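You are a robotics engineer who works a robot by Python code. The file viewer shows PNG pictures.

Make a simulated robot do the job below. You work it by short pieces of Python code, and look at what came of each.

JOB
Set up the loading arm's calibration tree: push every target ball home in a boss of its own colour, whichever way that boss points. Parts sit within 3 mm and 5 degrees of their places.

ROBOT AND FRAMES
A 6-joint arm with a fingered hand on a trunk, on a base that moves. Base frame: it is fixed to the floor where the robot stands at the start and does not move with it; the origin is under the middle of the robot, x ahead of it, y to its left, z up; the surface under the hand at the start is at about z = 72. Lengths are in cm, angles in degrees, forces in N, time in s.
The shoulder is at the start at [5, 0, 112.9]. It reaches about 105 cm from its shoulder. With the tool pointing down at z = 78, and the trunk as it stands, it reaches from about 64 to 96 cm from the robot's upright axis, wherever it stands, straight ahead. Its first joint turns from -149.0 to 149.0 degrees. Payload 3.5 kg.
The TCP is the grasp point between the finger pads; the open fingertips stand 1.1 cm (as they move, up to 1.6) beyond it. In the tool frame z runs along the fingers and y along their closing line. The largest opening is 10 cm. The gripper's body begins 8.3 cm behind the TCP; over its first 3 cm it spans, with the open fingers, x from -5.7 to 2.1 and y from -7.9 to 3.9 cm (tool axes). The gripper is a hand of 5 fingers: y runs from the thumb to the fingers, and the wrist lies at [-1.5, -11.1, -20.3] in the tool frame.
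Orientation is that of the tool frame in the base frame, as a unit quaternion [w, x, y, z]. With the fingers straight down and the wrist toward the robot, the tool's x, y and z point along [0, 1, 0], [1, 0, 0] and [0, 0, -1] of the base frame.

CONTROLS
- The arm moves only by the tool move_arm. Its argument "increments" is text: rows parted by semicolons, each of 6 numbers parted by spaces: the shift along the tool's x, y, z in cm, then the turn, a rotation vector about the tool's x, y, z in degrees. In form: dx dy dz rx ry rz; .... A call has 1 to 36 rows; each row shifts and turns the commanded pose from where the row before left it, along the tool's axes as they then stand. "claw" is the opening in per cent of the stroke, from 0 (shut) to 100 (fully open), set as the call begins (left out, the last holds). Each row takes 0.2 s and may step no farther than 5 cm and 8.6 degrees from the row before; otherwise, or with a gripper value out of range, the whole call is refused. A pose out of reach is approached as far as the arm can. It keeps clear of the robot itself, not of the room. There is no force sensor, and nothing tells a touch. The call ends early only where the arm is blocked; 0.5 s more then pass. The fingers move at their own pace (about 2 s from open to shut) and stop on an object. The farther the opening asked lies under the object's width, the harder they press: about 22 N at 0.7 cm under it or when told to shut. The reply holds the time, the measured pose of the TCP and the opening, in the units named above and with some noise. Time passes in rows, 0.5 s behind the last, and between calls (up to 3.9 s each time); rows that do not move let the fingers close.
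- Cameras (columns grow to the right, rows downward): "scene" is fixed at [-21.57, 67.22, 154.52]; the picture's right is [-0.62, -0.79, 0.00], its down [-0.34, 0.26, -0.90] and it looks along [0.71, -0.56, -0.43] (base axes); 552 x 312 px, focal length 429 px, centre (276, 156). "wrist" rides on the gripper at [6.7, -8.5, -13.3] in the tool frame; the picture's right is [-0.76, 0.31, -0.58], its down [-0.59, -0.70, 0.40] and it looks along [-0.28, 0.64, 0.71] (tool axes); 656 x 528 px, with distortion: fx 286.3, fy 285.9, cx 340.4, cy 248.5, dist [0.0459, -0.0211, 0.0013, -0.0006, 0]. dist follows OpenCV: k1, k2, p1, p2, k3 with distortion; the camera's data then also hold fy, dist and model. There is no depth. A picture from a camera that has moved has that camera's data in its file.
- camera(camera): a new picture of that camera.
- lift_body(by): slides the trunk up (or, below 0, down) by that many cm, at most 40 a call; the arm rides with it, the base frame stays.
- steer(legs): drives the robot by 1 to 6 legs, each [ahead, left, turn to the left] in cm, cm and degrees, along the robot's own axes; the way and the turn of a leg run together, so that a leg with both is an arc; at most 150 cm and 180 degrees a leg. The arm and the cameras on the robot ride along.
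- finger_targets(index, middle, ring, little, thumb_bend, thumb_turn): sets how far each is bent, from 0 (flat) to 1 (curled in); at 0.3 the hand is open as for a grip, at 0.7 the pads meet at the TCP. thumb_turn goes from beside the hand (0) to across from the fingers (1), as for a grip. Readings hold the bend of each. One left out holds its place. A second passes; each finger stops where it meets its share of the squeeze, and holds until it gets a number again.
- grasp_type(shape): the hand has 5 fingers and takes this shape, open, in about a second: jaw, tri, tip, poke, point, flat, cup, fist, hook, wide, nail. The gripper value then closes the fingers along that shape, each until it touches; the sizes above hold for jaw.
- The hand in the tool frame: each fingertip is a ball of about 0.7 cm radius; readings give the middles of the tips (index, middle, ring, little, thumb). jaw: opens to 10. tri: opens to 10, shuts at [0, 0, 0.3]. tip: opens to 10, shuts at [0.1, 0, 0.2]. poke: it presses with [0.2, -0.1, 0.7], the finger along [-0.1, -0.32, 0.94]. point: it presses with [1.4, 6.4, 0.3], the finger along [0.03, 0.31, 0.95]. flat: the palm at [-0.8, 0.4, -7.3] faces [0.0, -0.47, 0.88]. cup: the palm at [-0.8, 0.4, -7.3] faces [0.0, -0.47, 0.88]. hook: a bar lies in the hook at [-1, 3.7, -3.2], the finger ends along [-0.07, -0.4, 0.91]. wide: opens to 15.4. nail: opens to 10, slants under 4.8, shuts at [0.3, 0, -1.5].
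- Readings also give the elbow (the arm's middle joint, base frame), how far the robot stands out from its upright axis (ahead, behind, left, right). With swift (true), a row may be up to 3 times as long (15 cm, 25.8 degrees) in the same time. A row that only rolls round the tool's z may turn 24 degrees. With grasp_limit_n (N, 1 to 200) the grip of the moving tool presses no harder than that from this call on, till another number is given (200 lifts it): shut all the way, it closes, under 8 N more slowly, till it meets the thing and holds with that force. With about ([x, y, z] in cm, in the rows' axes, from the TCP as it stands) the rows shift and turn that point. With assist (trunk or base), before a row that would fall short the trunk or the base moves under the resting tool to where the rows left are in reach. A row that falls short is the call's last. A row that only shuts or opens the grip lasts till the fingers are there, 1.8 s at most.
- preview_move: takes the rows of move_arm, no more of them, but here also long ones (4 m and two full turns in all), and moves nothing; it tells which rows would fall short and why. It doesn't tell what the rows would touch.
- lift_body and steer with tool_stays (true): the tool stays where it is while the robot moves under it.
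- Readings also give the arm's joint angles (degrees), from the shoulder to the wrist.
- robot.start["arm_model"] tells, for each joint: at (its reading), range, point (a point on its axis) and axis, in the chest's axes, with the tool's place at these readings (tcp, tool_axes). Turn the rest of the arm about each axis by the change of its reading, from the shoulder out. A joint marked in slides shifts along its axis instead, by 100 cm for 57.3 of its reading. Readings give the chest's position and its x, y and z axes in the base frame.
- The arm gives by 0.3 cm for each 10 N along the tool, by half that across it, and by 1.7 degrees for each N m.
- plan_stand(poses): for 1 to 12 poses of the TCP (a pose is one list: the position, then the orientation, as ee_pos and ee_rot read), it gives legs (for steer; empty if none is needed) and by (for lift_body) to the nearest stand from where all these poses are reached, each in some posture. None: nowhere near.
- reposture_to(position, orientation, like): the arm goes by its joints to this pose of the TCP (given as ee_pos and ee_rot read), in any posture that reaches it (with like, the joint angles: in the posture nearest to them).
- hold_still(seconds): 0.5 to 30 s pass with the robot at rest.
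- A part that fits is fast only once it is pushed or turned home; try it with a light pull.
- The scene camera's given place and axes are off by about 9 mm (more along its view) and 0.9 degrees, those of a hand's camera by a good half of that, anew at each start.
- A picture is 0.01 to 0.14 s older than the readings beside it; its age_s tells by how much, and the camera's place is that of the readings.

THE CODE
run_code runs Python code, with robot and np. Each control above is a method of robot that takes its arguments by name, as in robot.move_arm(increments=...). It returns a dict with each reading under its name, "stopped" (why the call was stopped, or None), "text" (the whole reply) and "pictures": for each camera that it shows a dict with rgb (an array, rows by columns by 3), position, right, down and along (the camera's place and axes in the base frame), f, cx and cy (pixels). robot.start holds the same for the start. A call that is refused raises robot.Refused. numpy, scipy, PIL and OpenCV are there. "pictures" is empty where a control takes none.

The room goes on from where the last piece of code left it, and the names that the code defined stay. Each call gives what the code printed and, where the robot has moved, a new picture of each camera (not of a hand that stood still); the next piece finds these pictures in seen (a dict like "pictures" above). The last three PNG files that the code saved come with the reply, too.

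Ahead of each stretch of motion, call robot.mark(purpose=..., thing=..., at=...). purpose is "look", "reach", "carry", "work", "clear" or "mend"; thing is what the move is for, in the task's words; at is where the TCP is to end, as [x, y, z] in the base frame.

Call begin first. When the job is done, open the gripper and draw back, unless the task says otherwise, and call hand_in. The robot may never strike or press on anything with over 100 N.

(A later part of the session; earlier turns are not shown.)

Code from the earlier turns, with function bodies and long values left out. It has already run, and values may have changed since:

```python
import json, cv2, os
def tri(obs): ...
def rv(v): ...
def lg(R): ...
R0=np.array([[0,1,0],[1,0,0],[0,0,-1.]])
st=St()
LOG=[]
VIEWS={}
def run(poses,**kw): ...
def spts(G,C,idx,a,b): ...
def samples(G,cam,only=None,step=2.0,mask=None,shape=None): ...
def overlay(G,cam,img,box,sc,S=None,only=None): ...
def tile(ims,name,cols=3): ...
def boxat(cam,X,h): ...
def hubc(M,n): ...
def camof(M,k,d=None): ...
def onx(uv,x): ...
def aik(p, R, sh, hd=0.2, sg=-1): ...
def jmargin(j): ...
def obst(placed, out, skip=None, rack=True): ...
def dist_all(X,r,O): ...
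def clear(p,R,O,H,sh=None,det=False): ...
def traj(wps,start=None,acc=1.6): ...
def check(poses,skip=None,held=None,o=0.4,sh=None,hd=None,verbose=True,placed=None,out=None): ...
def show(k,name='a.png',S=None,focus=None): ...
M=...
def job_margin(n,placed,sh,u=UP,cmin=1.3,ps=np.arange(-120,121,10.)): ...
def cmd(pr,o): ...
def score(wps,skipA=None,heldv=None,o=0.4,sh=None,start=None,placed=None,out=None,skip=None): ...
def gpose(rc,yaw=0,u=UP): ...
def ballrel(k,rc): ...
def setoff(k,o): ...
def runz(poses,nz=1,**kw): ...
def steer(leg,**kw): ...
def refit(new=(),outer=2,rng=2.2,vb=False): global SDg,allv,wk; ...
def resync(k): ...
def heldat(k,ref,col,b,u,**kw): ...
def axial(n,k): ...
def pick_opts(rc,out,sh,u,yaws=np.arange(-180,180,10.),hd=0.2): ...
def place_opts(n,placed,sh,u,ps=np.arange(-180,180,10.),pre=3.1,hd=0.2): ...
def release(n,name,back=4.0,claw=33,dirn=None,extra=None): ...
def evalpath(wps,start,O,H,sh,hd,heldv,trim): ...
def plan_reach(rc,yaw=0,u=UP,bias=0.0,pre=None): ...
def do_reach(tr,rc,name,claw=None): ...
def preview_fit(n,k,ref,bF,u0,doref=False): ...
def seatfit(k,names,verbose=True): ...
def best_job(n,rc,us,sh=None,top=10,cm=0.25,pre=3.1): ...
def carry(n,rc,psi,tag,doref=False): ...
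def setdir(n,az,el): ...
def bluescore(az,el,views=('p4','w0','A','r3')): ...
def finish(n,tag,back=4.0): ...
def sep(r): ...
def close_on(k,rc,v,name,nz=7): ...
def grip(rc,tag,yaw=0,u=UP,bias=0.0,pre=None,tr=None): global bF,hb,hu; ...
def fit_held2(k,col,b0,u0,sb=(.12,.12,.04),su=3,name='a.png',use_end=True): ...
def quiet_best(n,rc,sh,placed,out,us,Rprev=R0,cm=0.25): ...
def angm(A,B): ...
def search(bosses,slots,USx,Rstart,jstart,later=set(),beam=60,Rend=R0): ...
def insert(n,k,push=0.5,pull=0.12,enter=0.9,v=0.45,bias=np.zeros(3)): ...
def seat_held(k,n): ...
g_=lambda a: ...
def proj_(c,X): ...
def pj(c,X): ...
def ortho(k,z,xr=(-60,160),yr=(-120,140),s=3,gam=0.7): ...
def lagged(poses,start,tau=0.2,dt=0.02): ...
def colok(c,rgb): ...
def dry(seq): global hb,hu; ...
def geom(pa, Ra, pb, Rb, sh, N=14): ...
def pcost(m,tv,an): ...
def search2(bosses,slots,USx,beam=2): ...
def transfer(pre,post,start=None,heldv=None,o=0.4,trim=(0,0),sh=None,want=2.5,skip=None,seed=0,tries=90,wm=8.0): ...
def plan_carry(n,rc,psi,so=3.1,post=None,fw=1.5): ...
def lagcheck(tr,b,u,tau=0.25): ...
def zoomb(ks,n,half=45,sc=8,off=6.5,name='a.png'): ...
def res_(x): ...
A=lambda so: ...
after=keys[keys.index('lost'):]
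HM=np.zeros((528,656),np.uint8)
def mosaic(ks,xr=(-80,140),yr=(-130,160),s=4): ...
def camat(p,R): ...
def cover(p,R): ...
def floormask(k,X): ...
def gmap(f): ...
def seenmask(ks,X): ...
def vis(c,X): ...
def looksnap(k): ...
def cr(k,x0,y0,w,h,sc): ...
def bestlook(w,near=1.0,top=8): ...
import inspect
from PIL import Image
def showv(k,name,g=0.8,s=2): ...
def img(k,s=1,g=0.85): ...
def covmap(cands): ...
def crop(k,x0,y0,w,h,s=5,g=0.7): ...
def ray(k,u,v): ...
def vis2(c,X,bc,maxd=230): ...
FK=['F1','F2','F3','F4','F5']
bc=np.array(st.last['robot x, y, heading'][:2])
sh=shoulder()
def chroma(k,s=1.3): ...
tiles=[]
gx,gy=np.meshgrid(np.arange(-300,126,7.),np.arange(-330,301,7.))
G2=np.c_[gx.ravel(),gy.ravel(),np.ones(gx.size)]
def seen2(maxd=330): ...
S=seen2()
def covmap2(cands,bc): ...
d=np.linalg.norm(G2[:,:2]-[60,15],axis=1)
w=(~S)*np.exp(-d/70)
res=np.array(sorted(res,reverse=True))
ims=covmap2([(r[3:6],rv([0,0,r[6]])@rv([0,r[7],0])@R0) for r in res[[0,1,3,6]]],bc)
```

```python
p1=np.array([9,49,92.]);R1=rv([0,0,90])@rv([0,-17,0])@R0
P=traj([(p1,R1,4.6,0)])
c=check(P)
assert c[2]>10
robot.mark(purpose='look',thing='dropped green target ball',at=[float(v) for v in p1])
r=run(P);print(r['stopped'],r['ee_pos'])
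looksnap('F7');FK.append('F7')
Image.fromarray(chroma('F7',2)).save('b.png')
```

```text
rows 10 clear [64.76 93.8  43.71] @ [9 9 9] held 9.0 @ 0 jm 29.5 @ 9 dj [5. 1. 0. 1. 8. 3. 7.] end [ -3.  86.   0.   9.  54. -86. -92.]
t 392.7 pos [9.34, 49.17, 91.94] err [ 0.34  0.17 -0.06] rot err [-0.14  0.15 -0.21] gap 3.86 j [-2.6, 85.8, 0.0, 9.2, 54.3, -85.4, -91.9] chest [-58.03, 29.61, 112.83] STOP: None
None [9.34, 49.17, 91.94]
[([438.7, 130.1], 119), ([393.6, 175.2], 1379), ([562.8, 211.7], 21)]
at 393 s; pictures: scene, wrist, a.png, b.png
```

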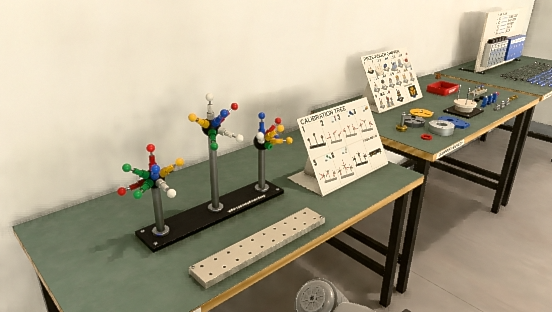

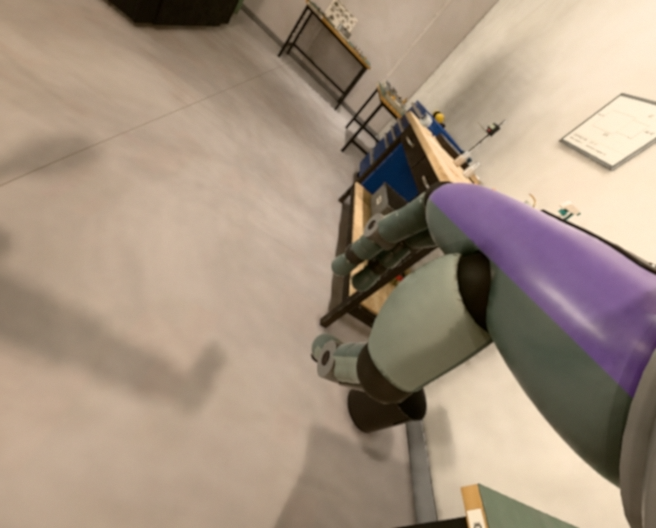

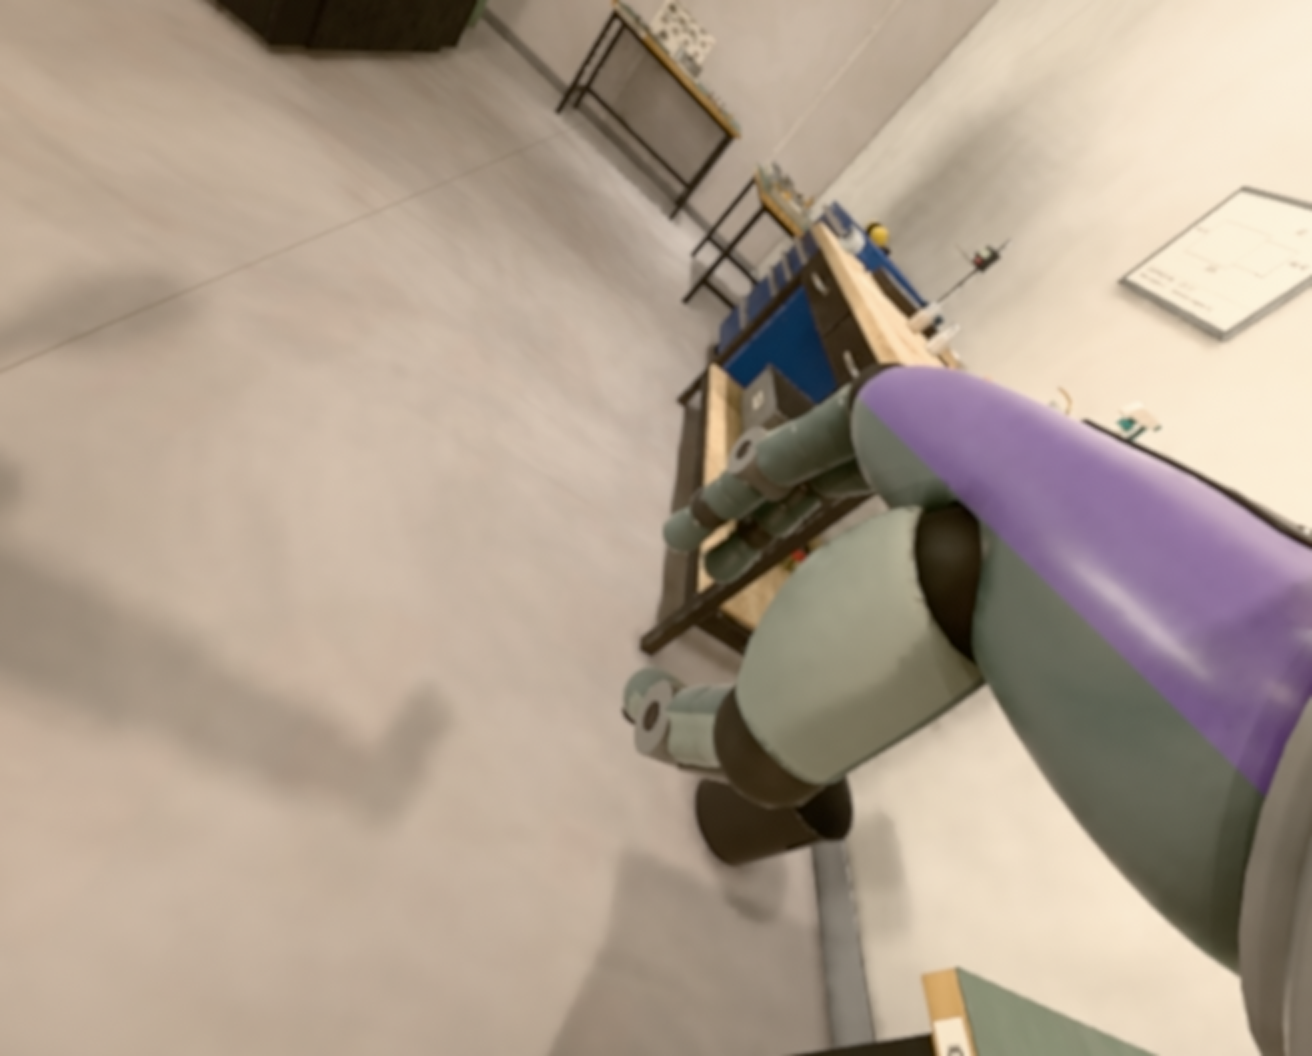

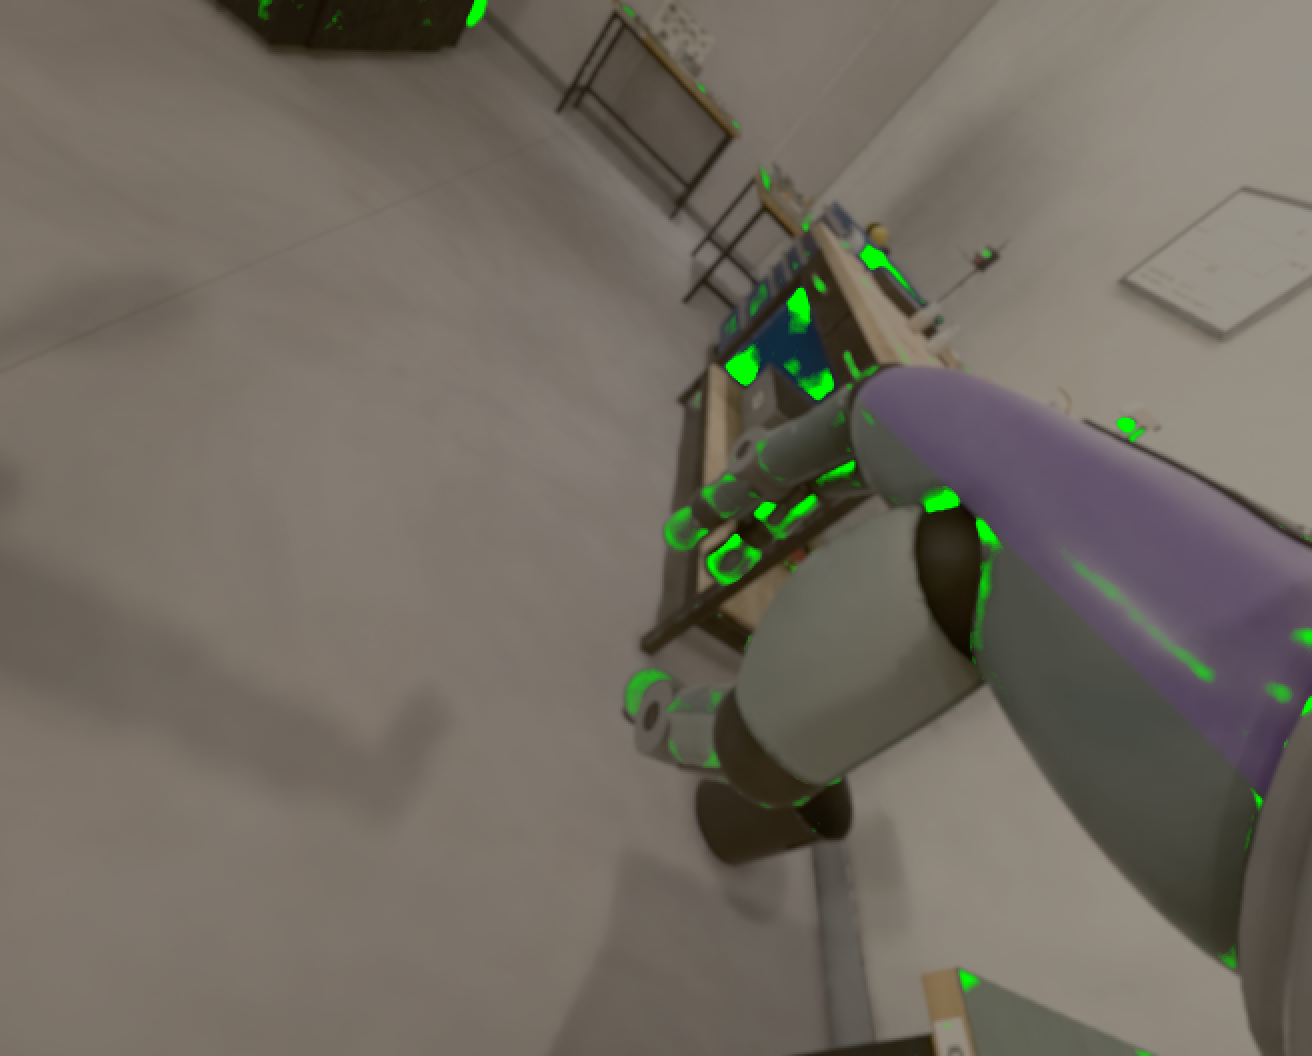

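```python
def rayS(k,u,v):
    c=camof(M,k);d=c['along']+(u-c['cx'])/c['f']*c['right']+(v-c['cy'])/c['f']*c['down'];return c['position'],d/np.linalg.norm(d)
def onz(C,d,z): return C+d*(z-C[2])/d[2]
f=lambda u,v:((u+.5)/3.3-.5,(v+.5)/3.3-.5)
for nm,uv in dict(bl=(1063,645),br=(1280,540),rl=(948,587),bench_fr=(1398,580),gus=(1003,572)).items():
    print(nm,onz(*rayS('F5_s',*f(*uv)),72.5).round(1))
def tri2(a,b):
    A=np.zeros((3,3));B=np.zeros(3)
    for C,d in (a,b): Pm=np.eye(3)-np.outer(d,d);A+=Pm;B+=Pm@C
    return np.linalg.solve(A,B)
print('tl',tri2(rayS('F5_s',*f(980,388)),ray('r17',200+603/4,350+(787-640)/4)).round(1))
print('tr',tri2(rayS('F5_s',*f(1212,322)),ray('r18',320+(1575-840)/4,300+(988-640)/4)).round(1))
for uv in ((1435,512),(1030,342),(1200,372)):
    print([onz(*rayS('F5_s',*f(*uv)),z).round(1) for z in (80,85)])
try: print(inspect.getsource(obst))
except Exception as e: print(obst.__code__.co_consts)
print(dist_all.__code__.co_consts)
```

```text
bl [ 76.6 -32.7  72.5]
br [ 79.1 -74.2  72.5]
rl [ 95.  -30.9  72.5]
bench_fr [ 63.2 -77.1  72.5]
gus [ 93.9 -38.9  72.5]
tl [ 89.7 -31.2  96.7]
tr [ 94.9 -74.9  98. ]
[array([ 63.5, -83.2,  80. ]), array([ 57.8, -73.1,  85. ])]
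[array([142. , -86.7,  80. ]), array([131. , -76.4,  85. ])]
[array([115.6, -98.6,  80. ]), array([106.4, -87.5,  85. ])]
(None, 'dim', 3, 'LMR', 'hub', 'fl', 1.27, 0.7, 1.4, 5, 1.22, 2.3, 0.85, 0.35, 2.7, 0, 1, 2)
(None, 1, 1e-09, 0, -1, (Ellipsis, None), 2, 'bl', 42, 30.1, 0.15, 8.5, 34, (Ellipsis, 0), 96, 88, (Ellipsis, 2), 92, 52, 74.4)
at 393 s; pictures: none, as the robot has not moved
```

```python
bx,by=np.meshgrid(np.arange(82,112,2.),np.arange(-74,-38,2.));GB=np.c_[bx.ravel(),by.ravel(),np.full(bx.size,73.8)]
bl=np.array([76.6,-32.7,72.5]);e1=np.array([2.5,-41.5,0]);W_=np.linalg.norm(e1);e1/=W_;e2=np.array([14.5,0.9,24.7]);H_=np.linalg.norm(e2);e2/=H_;nrm=np.cross(e1,e2);eb=np.cross([0,0,1],e1)
def visB(c):
    u,v=pj(c,GB);ok=(u>4)&(v>4)&(u<651)&(v<523);ok[ok]&=HM[v[ok].astype(int),u[ok].astype(int)]==0
    C=c['position'];D=GB-C;t=((bl-C)@nrm)/(D@nrm);Q=C+t[:,None]*D-bl;ok&=~((t>0)&(t<1)&(Q@e1>0)&(Q@e1<W_)&(Q@e2>0)&(Q@e2<H_))
    for s_ in (6.5,35):
        t=((bl+e1*s_-C)@e1)/(D@e1);Q=C+t[:,None]*D-bl;a=Q@eb;ok&=~((t>0)&(t<1)&(a<17)&(Q[:,2]<a*1.7)&(Q[:,2]<25))
    return ok
S=seen2();w=(~S)*np.exp(-d/70)
res=[]
for az in (-25,-12,0):
  for rad in (80,90):
    for z in (108,):
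      for yaw in range(-160,-59,10):
        for pitch in (-20,-10,0,10,20):
          for roll in (-30,-15,0,15,30):
            R=rv([0,0,yaw])@rv([0,pitch,0])@rv([roll,0,0])@R0;p=np.r_[sh[:2]+rad*np.array([np.cos(np.radians(az)),np.sin(np.radians(az))]),z]
            m=jmargin(aik(p[None],R[None],sh))[0]
            if m>8:
                g=(w*vis2(camat(p,R),G2,bc,330)).sum()/w.sum()
                gb=visB(camat(np.array([97,-54,z]),R)).mean()
                res.append((g+gb,g,gb,*p,yaw,pitch,roll,m))
res=np.array(sorted(res,reverse=True));print(res[:14].round(2))
```

```text
[[   1.17    0.29    0.88   19.4    -4.18  108.    -60.     10.    -15.      8.84]
 [   1.17    0.28    0.89   19.4    -4.18  108.    -90.      0.      0.     15.13]
 [   1.16    0.26    0.9    19.4    -4.18  108.   -100.      0.      0.      9.72]
 [   1.15    0.3     0.85   19.4    -4.18  108.    -80.      0.      0.     20.07]
 [   1.12    0.3     0.82   19.4    -4.18  108.    -70.      0.    -15.     12.31]
 [   1.09    0.25    0.85   19.4    -4.18  108.    -80.     10.      0.     13.66]
 [   1.09    0.33    0.76   19.4    -4.18  108.   -100.    -10.      0.     11.98]
 [   1.08    0.27    0.82   19.4    -4.18  108.    -70.     10.      0.     16.26]
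 [   1.08    0.34    0.74   19.4    -4.18  108.   -130.     10.     15.     10.35]
 [   1.08    0.2     0.87   19.4    -4.18  108.    -90.     10.      0.     10.57]
 [   1.07    0.26    0.81   19.4    -4.18  108.    -70.      0.      0.     24.36]
 [   1.07    0.22    0.85   25.15   13.    108.    -80.      0.      0.     13.55]
 [   1.07    0.32    0.75   19.4    -4.18  108.    -90.    -10.      0.     19.2 ]
 [   1.06    0.27    0.79   19.4    -4.18  108.   -120.      0.     15.     13.79]]
at 393 s; pictures: none, as the robot has not moved
```

```python
p1=np.array([19.4,-4.2,108.]);R1=rv([0,0,-88])@rv([0,-2,0])@R0
pm=np.array([21,24,101.]);Rm=rv([0,0,1])@rv([0,-8,0])@R0
P=traj([(pm,Rm,4.6,15),(p1,R1,4.6,0)])
c=check(P)
assert c[2]>8
robot.mark(purpose='look',thing='dropped green target ball',at=[float(v) for v in p1])
r=run(P);print(r['stopped'],r['ee_pos'])
looksnap('F8');FK.append('F8')
Image.fromarray(chroma('F8',2)).save('b.png')
```

```text
Traceback (most recent call last):
  File "code181", line 4, in <module>
    c=check(P)
TypeError: 'numpy.ndarray' object is not callable
at 393 s; pictures: none, as the robot has not moved
```

```python
import types
def allnames(co):
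    s=set(co.co_names)
    for k in co.co_consts:
        if isinstance(k,types.CodeType): s|=allnames(k)
    return s
mine={'bx','by','GB','bl','e1','e2','W_','H_','nrm','eb','S','w','res','f','d','bc','sh','gx','gy','G2','X','ks','t','a','b','c','tiles','th','im','img','crop','ray','rayS','onz','tri2','chroma','showv','P','P_','p1','R1','pm','Rm','r','g','gb','m','u','v','ok','x0','y0','rr','uv','nm','C','k','p','R','L','x','y','z','az','rad','yaw','pitch','roll','ims','FK','vis2','seen2','covmap','covmap2','visB'}
import dis
for n,g_ in list(globals().items()):
    if isinstance(g_,types.FunctionType) and n not in mine and n!='allnames':
        def gl(co):
            s={i.argval for i in dis.get_instructions(co) if i.opname in('LOAD_GLOBAL','LOAD_NAME')}
            for k_ in co.co_consts:
                if isinstance(k_,types.CodeType): s|=gl(k_)
            return s
        hit=gl(g_.__code__)&mine
        if hit: print(n,hit)
```

```text
tri {'ray'}
spts {'nrm'}
samples {'nrm'}
onx {'ray'}
clear {'nrm'}
show {'crop'}
pick_opts {'nrm'}
bluescore {'ray'}
res_ {'P_'}
at 393 s; pictures: none, as the robot has not moved
```

```python
def ctx(fn,name,n=14):
    def rec(co):
        ins=list(dis.get_instructions(co))
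        for i,x in enumerate(ins):
            if x.opname=='LOAD_GLOBAL' and x.argval==name:
                print('  ',fn.__name__,':',' '.join(str(y.argrepr or y.opname) for y in ins[max(0,i-3):i+n]))
        for k_ in co.co_consts:
            if isinstance(k_,types.CodeType): rec(k_)
    rec(fn.__code__)
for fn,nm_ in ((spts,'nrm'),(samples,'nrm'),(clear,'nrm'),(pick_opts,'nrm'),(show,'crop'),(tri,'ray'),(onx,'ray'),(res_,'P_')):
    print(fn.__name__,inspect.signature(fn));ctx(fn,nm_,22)
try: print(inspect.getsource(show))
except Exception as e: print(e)
```

```text
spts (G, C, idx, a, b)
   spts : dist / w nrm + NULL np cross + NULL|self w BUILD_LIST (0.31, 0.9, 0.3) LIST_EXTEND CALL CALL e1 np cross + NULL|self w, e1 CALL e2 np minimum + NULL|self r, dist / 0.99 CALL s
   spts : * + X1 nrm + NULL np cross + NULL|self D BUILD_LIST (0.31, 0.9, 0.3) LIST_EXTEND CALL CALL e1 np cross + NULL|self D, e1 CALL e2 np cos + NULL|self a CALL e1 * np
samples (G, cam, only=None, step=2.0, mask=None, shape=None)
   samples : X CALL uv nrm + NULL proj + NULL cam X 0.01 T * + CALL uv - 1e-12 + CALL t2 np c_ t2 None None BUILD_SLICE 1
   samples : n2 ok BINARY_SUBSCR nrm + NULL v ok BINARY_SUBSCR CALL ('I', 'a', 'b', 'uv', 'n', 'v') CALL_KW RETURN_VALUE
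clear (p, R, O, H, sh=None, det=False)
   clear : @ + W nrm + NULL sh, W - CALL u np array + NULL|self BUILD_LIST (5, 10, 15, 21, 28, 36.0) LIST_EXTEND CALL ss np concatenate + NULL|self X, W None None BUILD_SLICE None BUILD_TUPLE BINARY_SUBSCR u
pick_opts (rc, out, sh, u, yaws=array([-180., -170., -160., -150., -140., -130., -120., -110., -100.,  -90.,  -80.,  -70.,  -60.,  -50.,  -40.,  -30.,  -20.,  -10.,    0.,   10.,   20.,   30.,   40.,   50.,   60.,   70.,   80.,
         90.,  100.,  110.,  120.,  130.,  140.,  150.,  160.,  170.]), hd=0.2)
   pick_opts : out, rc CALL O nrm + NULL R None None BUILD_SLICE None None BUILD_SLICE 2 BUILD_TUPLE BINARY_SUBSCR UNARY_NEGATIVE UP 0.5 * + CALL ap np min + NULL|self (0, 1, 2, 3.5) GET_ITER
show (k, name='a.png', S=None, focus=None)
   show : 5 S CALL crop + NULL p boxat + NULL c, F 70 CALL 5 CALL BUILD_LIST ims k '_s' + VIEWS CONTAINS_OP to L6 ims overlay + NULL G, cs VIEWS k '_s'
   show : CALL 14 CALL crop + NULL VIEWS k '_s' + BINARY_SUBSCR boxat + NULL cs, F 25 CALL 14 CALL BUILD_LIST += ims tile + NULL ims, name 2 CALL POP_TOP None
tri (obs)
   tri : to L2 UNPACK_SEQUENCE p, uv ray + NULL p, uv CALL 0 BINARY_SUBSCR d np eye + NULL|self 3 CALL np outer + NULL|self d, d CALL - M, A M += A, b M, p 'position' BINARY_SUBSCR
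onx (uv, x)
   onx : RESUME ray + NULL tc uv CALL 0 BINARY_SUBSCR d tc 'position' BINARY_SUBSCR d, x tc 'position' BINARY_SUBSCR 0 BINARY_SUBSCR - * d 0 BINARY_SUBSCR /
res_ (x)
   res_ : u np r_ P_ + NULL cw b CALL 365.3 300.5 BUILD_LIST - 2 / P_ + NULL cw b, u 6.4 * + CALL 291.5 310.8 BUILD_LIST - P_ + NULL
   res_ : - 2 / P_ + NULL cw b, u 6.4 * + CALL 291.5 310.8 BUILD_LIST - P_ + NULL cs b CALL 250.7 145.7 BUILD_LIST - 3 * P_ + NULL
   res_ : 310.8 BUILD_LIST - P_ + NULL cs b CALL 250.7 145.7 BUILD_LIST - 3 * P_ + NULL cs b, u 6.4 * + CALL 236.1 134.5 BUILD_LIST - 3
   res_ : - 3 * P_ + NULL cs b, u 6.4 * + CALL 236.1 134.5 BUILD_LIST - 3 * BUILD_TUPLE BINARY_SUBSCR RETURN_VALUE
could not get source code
at 393 s; pictures: none, as the robot has not moved
```

```python
card_n=nrm.copy();card_bl=bl.copy();card_e1=e1.copy();card_e2=e2.copy()
cropv=crop;rayW=ray
def nrm(v):
    v=np.asarray(v,float);return v/np.linalg.norm(v,axis=-1,keepdims=True)
def ray(c,uv):
    uv=np.atleast_2d(np.array(uv,float));K=np.array([[c['f'],0,c['cx']],[0,c.get('fy',c['f']),c['cy']],[0,0,1]])
    xy=cv2.undistortPoints(uv[:,None],K,np.array(c['dist']) if c.get('dist') is not None else None)[:,0]
    return nrm(c['along']+xy[:,:1]*c['right']+xy[:,1:]*c['down'])
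c=camof(M,'r20');print(boxat(c,hubc(M,'Rg'),70))
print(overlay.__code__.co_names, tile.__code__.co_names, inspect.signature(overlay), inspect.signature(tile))
```

```text
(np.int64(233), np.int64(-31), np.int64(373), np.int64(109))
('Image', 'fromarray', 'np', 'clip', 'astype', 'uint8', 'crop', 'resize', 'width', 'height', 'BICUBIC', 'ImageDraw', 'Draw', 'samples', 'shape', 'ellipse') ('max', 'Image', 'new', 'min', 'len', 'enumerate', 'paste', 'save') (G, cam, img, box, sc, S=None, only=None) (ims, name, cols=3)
at 393 s; pictures: none, as the robot has not moved
```

```python
def crop(p,box,sc):
    im=Image.fromarray(np.clip(p['rgb'],0,255).astype(np.uint8)).crop(box)
    return im.resize((im.width*sc,im.height*sc),Image.BICUBIC)
show('r19')
p1=np.array([19.4,-4.2,108.]);R1=rv([0,0,-88])@rv([0,-2,0])@R0
pm=np.array([21,24,101.]);Rm=rv([0,0,1])@rv([0,-8,0])@R0
P=traj([(pm,Rm,4.6,15),(p1,R1,4.6,0)])
c=check(P)
```

```text
rows 24 clear [55.2  70.23 38.99] @ [23 23 10] held 9.0 @ 0 jm 17.0 @ 23 dj [ 2.  1.  0.  1.  7.  4. 10.] end [ 17. 102.   0.  16. -36. -87.  68.]
at 393 s; pictures: a.png
```

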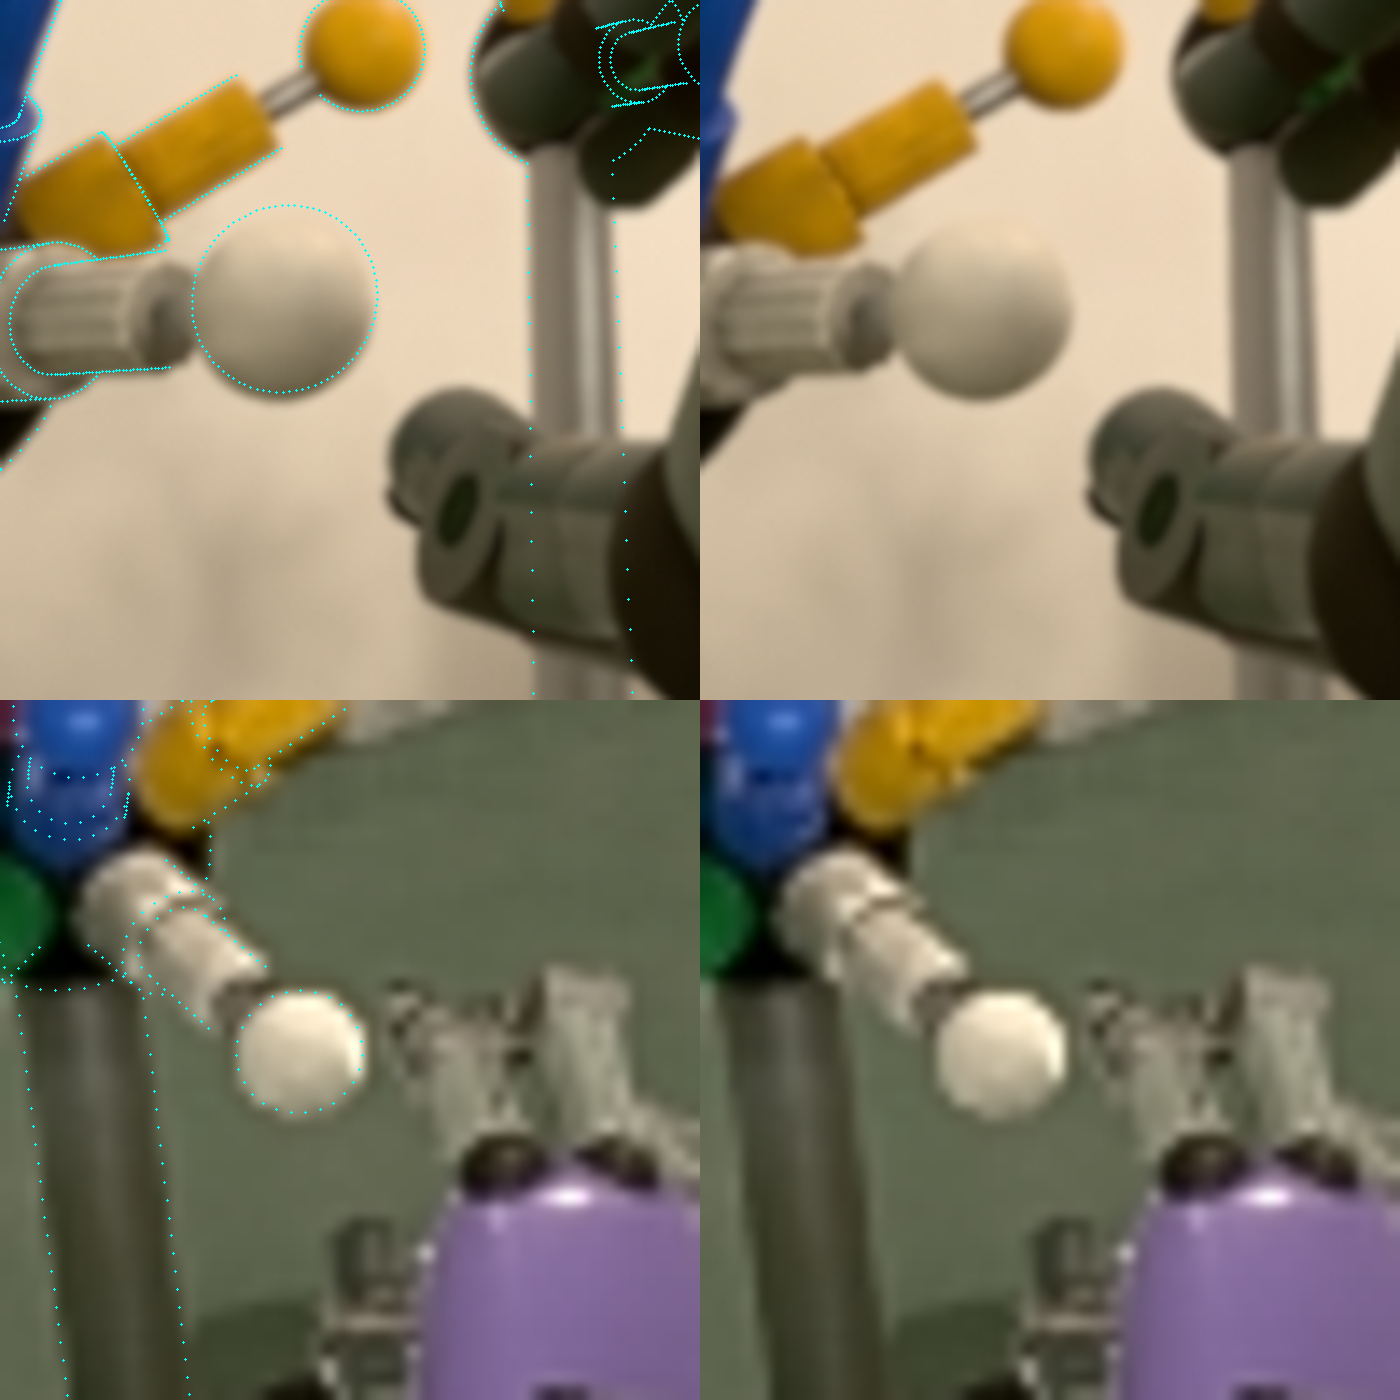

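```python
robot.mark(purpose='look',thing='dropped green target ball',at=[float(v) for v in p1])
r=run(P);print(r['stopped'],r['ee_pos'])
looksnap('F8');FK.append('F8')
Image.fromarray(chroma('F8',2)).save('b.png')
```

```text
t 398.2 pos [19.65, -4.18, 107.67] err [ 0.25  0.02 -0.33] rot err [ 0.39  0.09 -0.06] gap 3.86 j [17.4, 101.3, 0.0, 15.7, -36.2, -87.0, 67.9] chest [-57.93, 29.45, 112.89] STOP: None
None [19.65, -4.18, 107.67]
[]
at 398 s; pictures: scene, wrist, a.png, b.png
```

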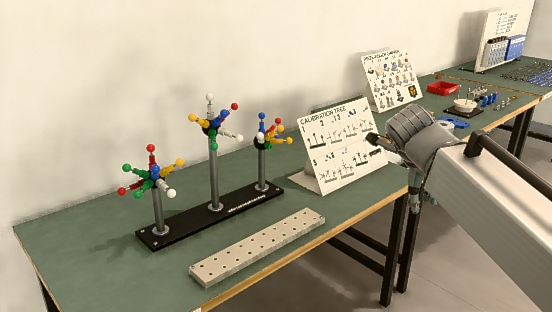

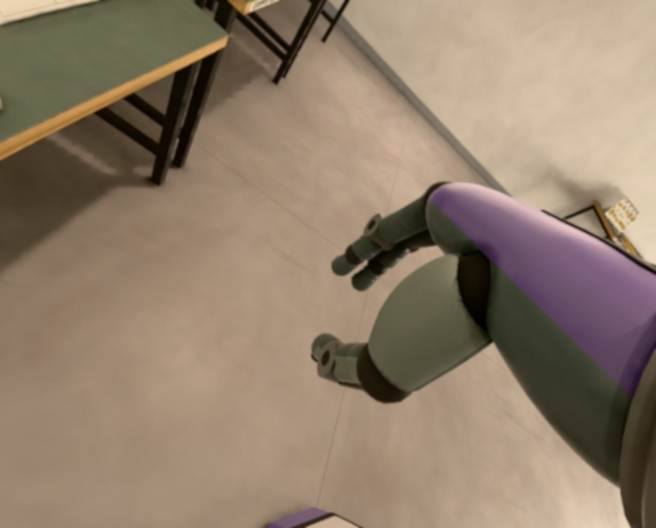

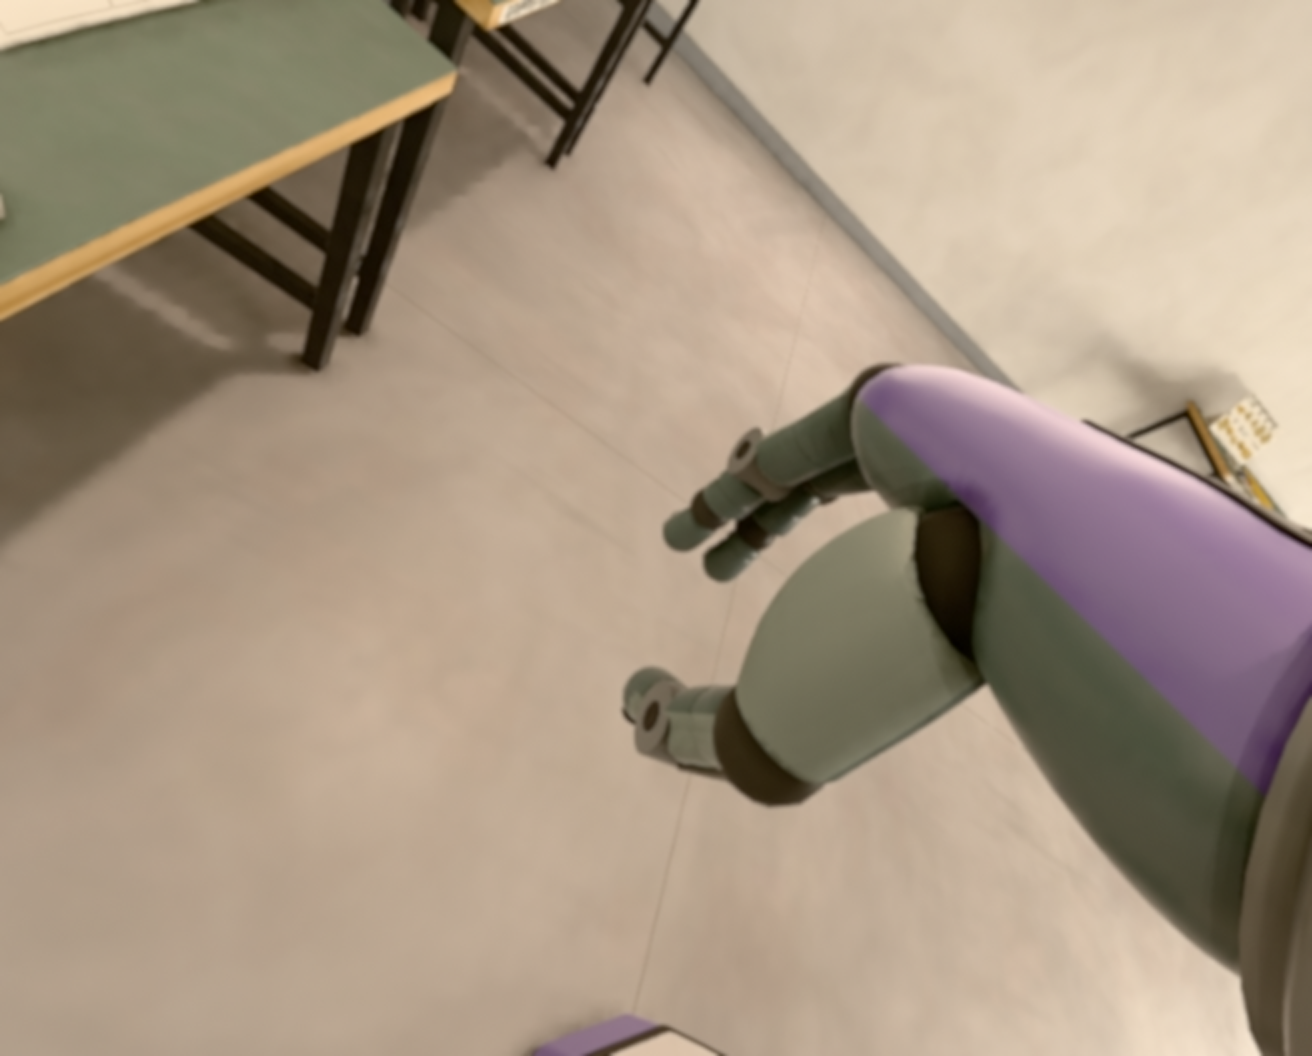

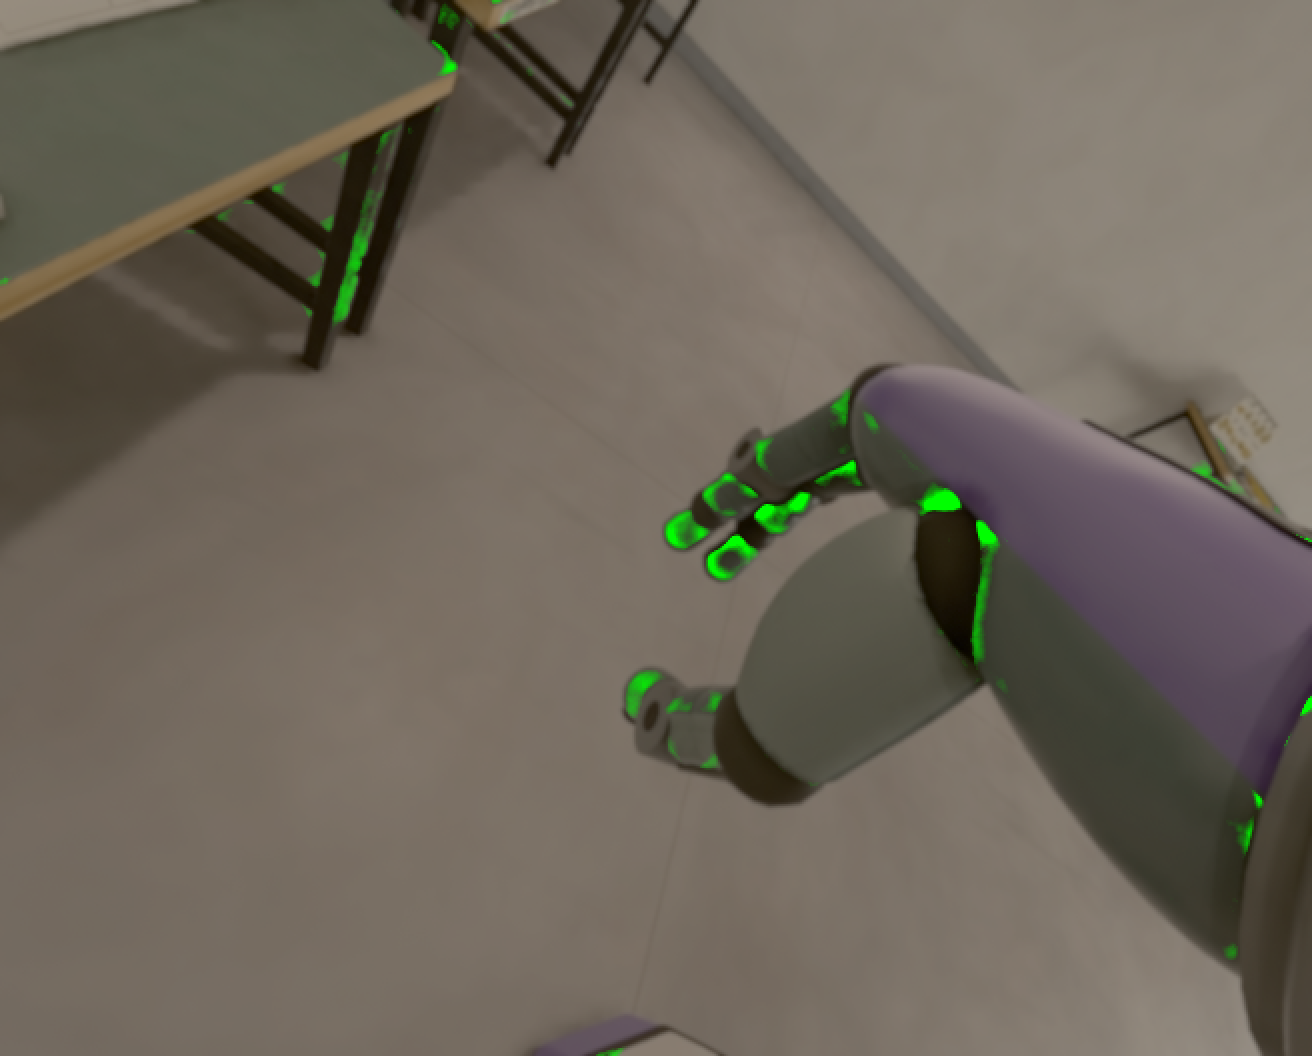

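```python
robot.mark(purpose='look',thing='dropped green target ball (behind the card)',at=[96.,-54.,108.])
r=steer([76.5,-50,0])
print(st.p,st.last['robot x, y, heading'],st.last['stopped'])
looksnap('F9');FK.append('F9')
```

```text
t 403.1 pos [97.37, -53.96, 107.88] err [-0.461  0.096 -0.12 ] rot err [ 0.28  0.19 -0.  ] gap 3.86 j [17.5, 101.4, 0.0, 15.7, -36.1, -87.0, 67.8] chest [19.62, -20.88, 112.89] STOP: None
base [ 19.8  -21.17   0.5 ]
[ 97.831 -54.056 108.   ] [19.8, -21.17, 0.5] None
[([417.2, 115.9], 57), ([387.0, 174.0], 9), ([400.0, 175.0], 1), ([389.0, 179.0], 1), ([392.5, 184.4], 8)]
at 403 s; pictures: scene, wrist, a.png
```

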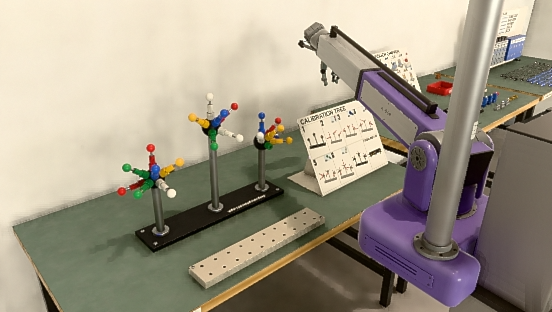

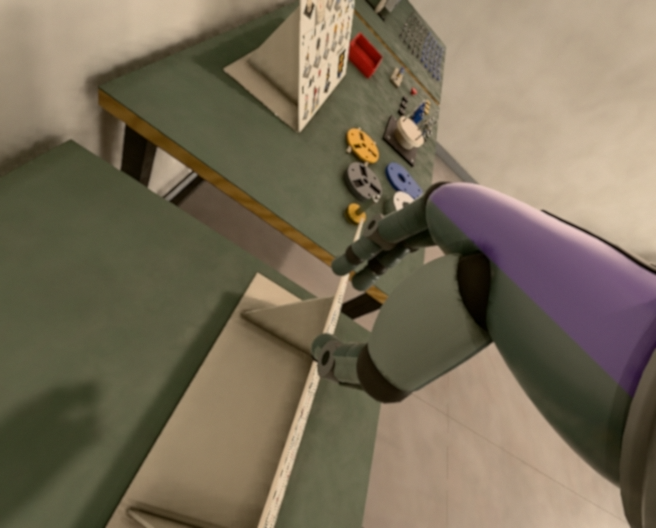

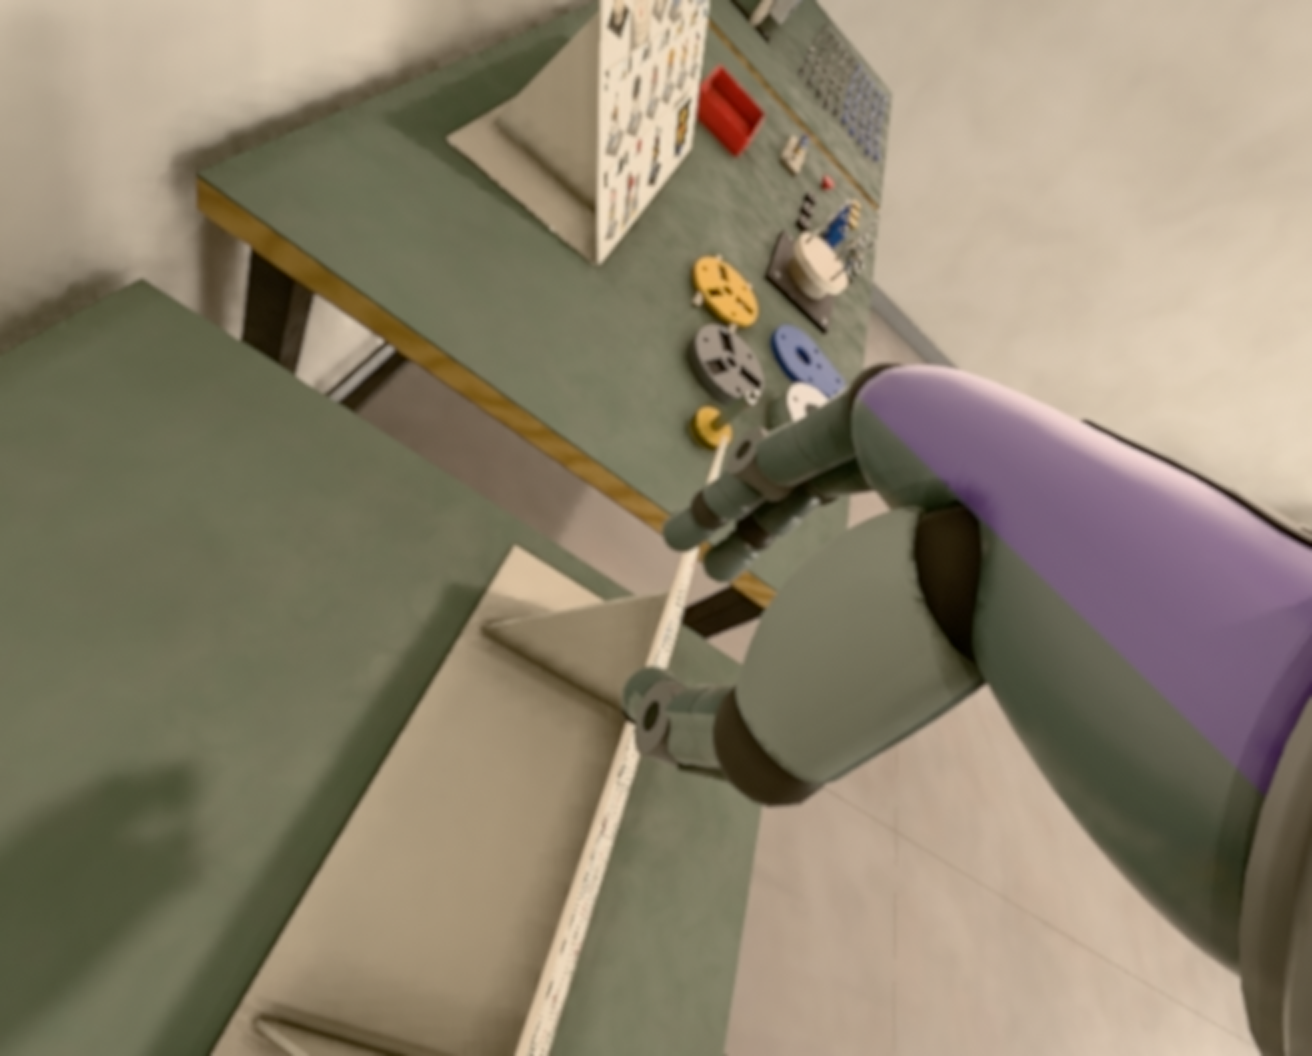

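```python
Image.fromarray(cropv('F9_s',290,0,262,312,5,0.7)).save('a.png')
Image.fromarray(chroma('F9',2)).save('b.png')
for L_ in LOG:
    if 276<L_['clock']<300: print(L_['clock'],L_['ee_pos'],L_['finger_gap'],L_['bend'],L_['fingertips'],L_['stopped'])
```

```text
278.9 [62.31, 23.31, 79.52] 3.25 [0.57, 0.57, 0.93, 0.96, 0.56, 1.0] [[0.85, 2.27, 0.42], [-0.78, 2.28, 0.32], [-2.31, -1.73, -3.94], [-3.29, -1.62, -4.97], [0.01, -2.5, 0.33]] None
281.3 [62.3, 23.31, 79.52] 1.56 [0.65, 0.64, 1.0, 1.0, 0.61, 1.0] [[0.89, 1.27, 0.45], [-0.76, 1.47, 0.39], [-2.24, -1.92, -5.31], [-3.23, -1.78, -6.24], [-0.01, -1.8, 0.21]] None
285.8 [79.36, 10.37, 100.72] 0.02 [0.72, 0.72, 0.97, 1.0, 0.71, 1.0] [[0.59, 0.2, 0.06], [-0.99, 0.18, 0.22], [-2.22, -1.86, -4.65], [-3.19, -1.64, -5.53], [-0.22, -0.35, 0.1]] None
290.7 [64.56, 18.59, 95.69] 3.32 [0.57, 0.57, 0.93, 0.96, 0.58, 1.0] [[0.93, 2.38, 0.2], [-0.9, 2.28, 0.4], [-2.36, -1.72, -4.1], [-3.36, -1.54, -4.88], [-0.02, -2.39, 0.32]] None
292.7 [62.57, 18.65, 79.22] 3.32 [0.57, 0.57, 0.93, 0.96, 0.58, 1.0] [[0.93, 2.38, 0.2], [-0.9, 2.28, 0.4], [-2.36, -1.72, -4.1], [-3.36, -1.54, -4.88], [-0.02, -2.39, 0.32]] None
294.6 [62.47, 18.65, 79.34] 1.76 [0.63, 0.65, 0.96, 0.98, 0.62, 1.0] [[0.85, 1.4, 0.41], [-0.95, 1.49, 0.34], [-2.33, -1.76, -4.37], [-3.19, -1.74, -5.33], [-0.06, -1.66, 0.21]] None
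299.1 [79.5, 10.13, 100.68] 1.64 [0.65, 0.64, 1.0, 1.0, 0.63, 1.0] [[1.0, 1.38, 0.26], [-0.95, 1.49, 0.34], [-2.36, -2.04, -5.52], [-3.2, -1.68, -6.32], [-0.04, -1.59, 0.12]] None
at 403 s; pictures: a.png, b.png
```

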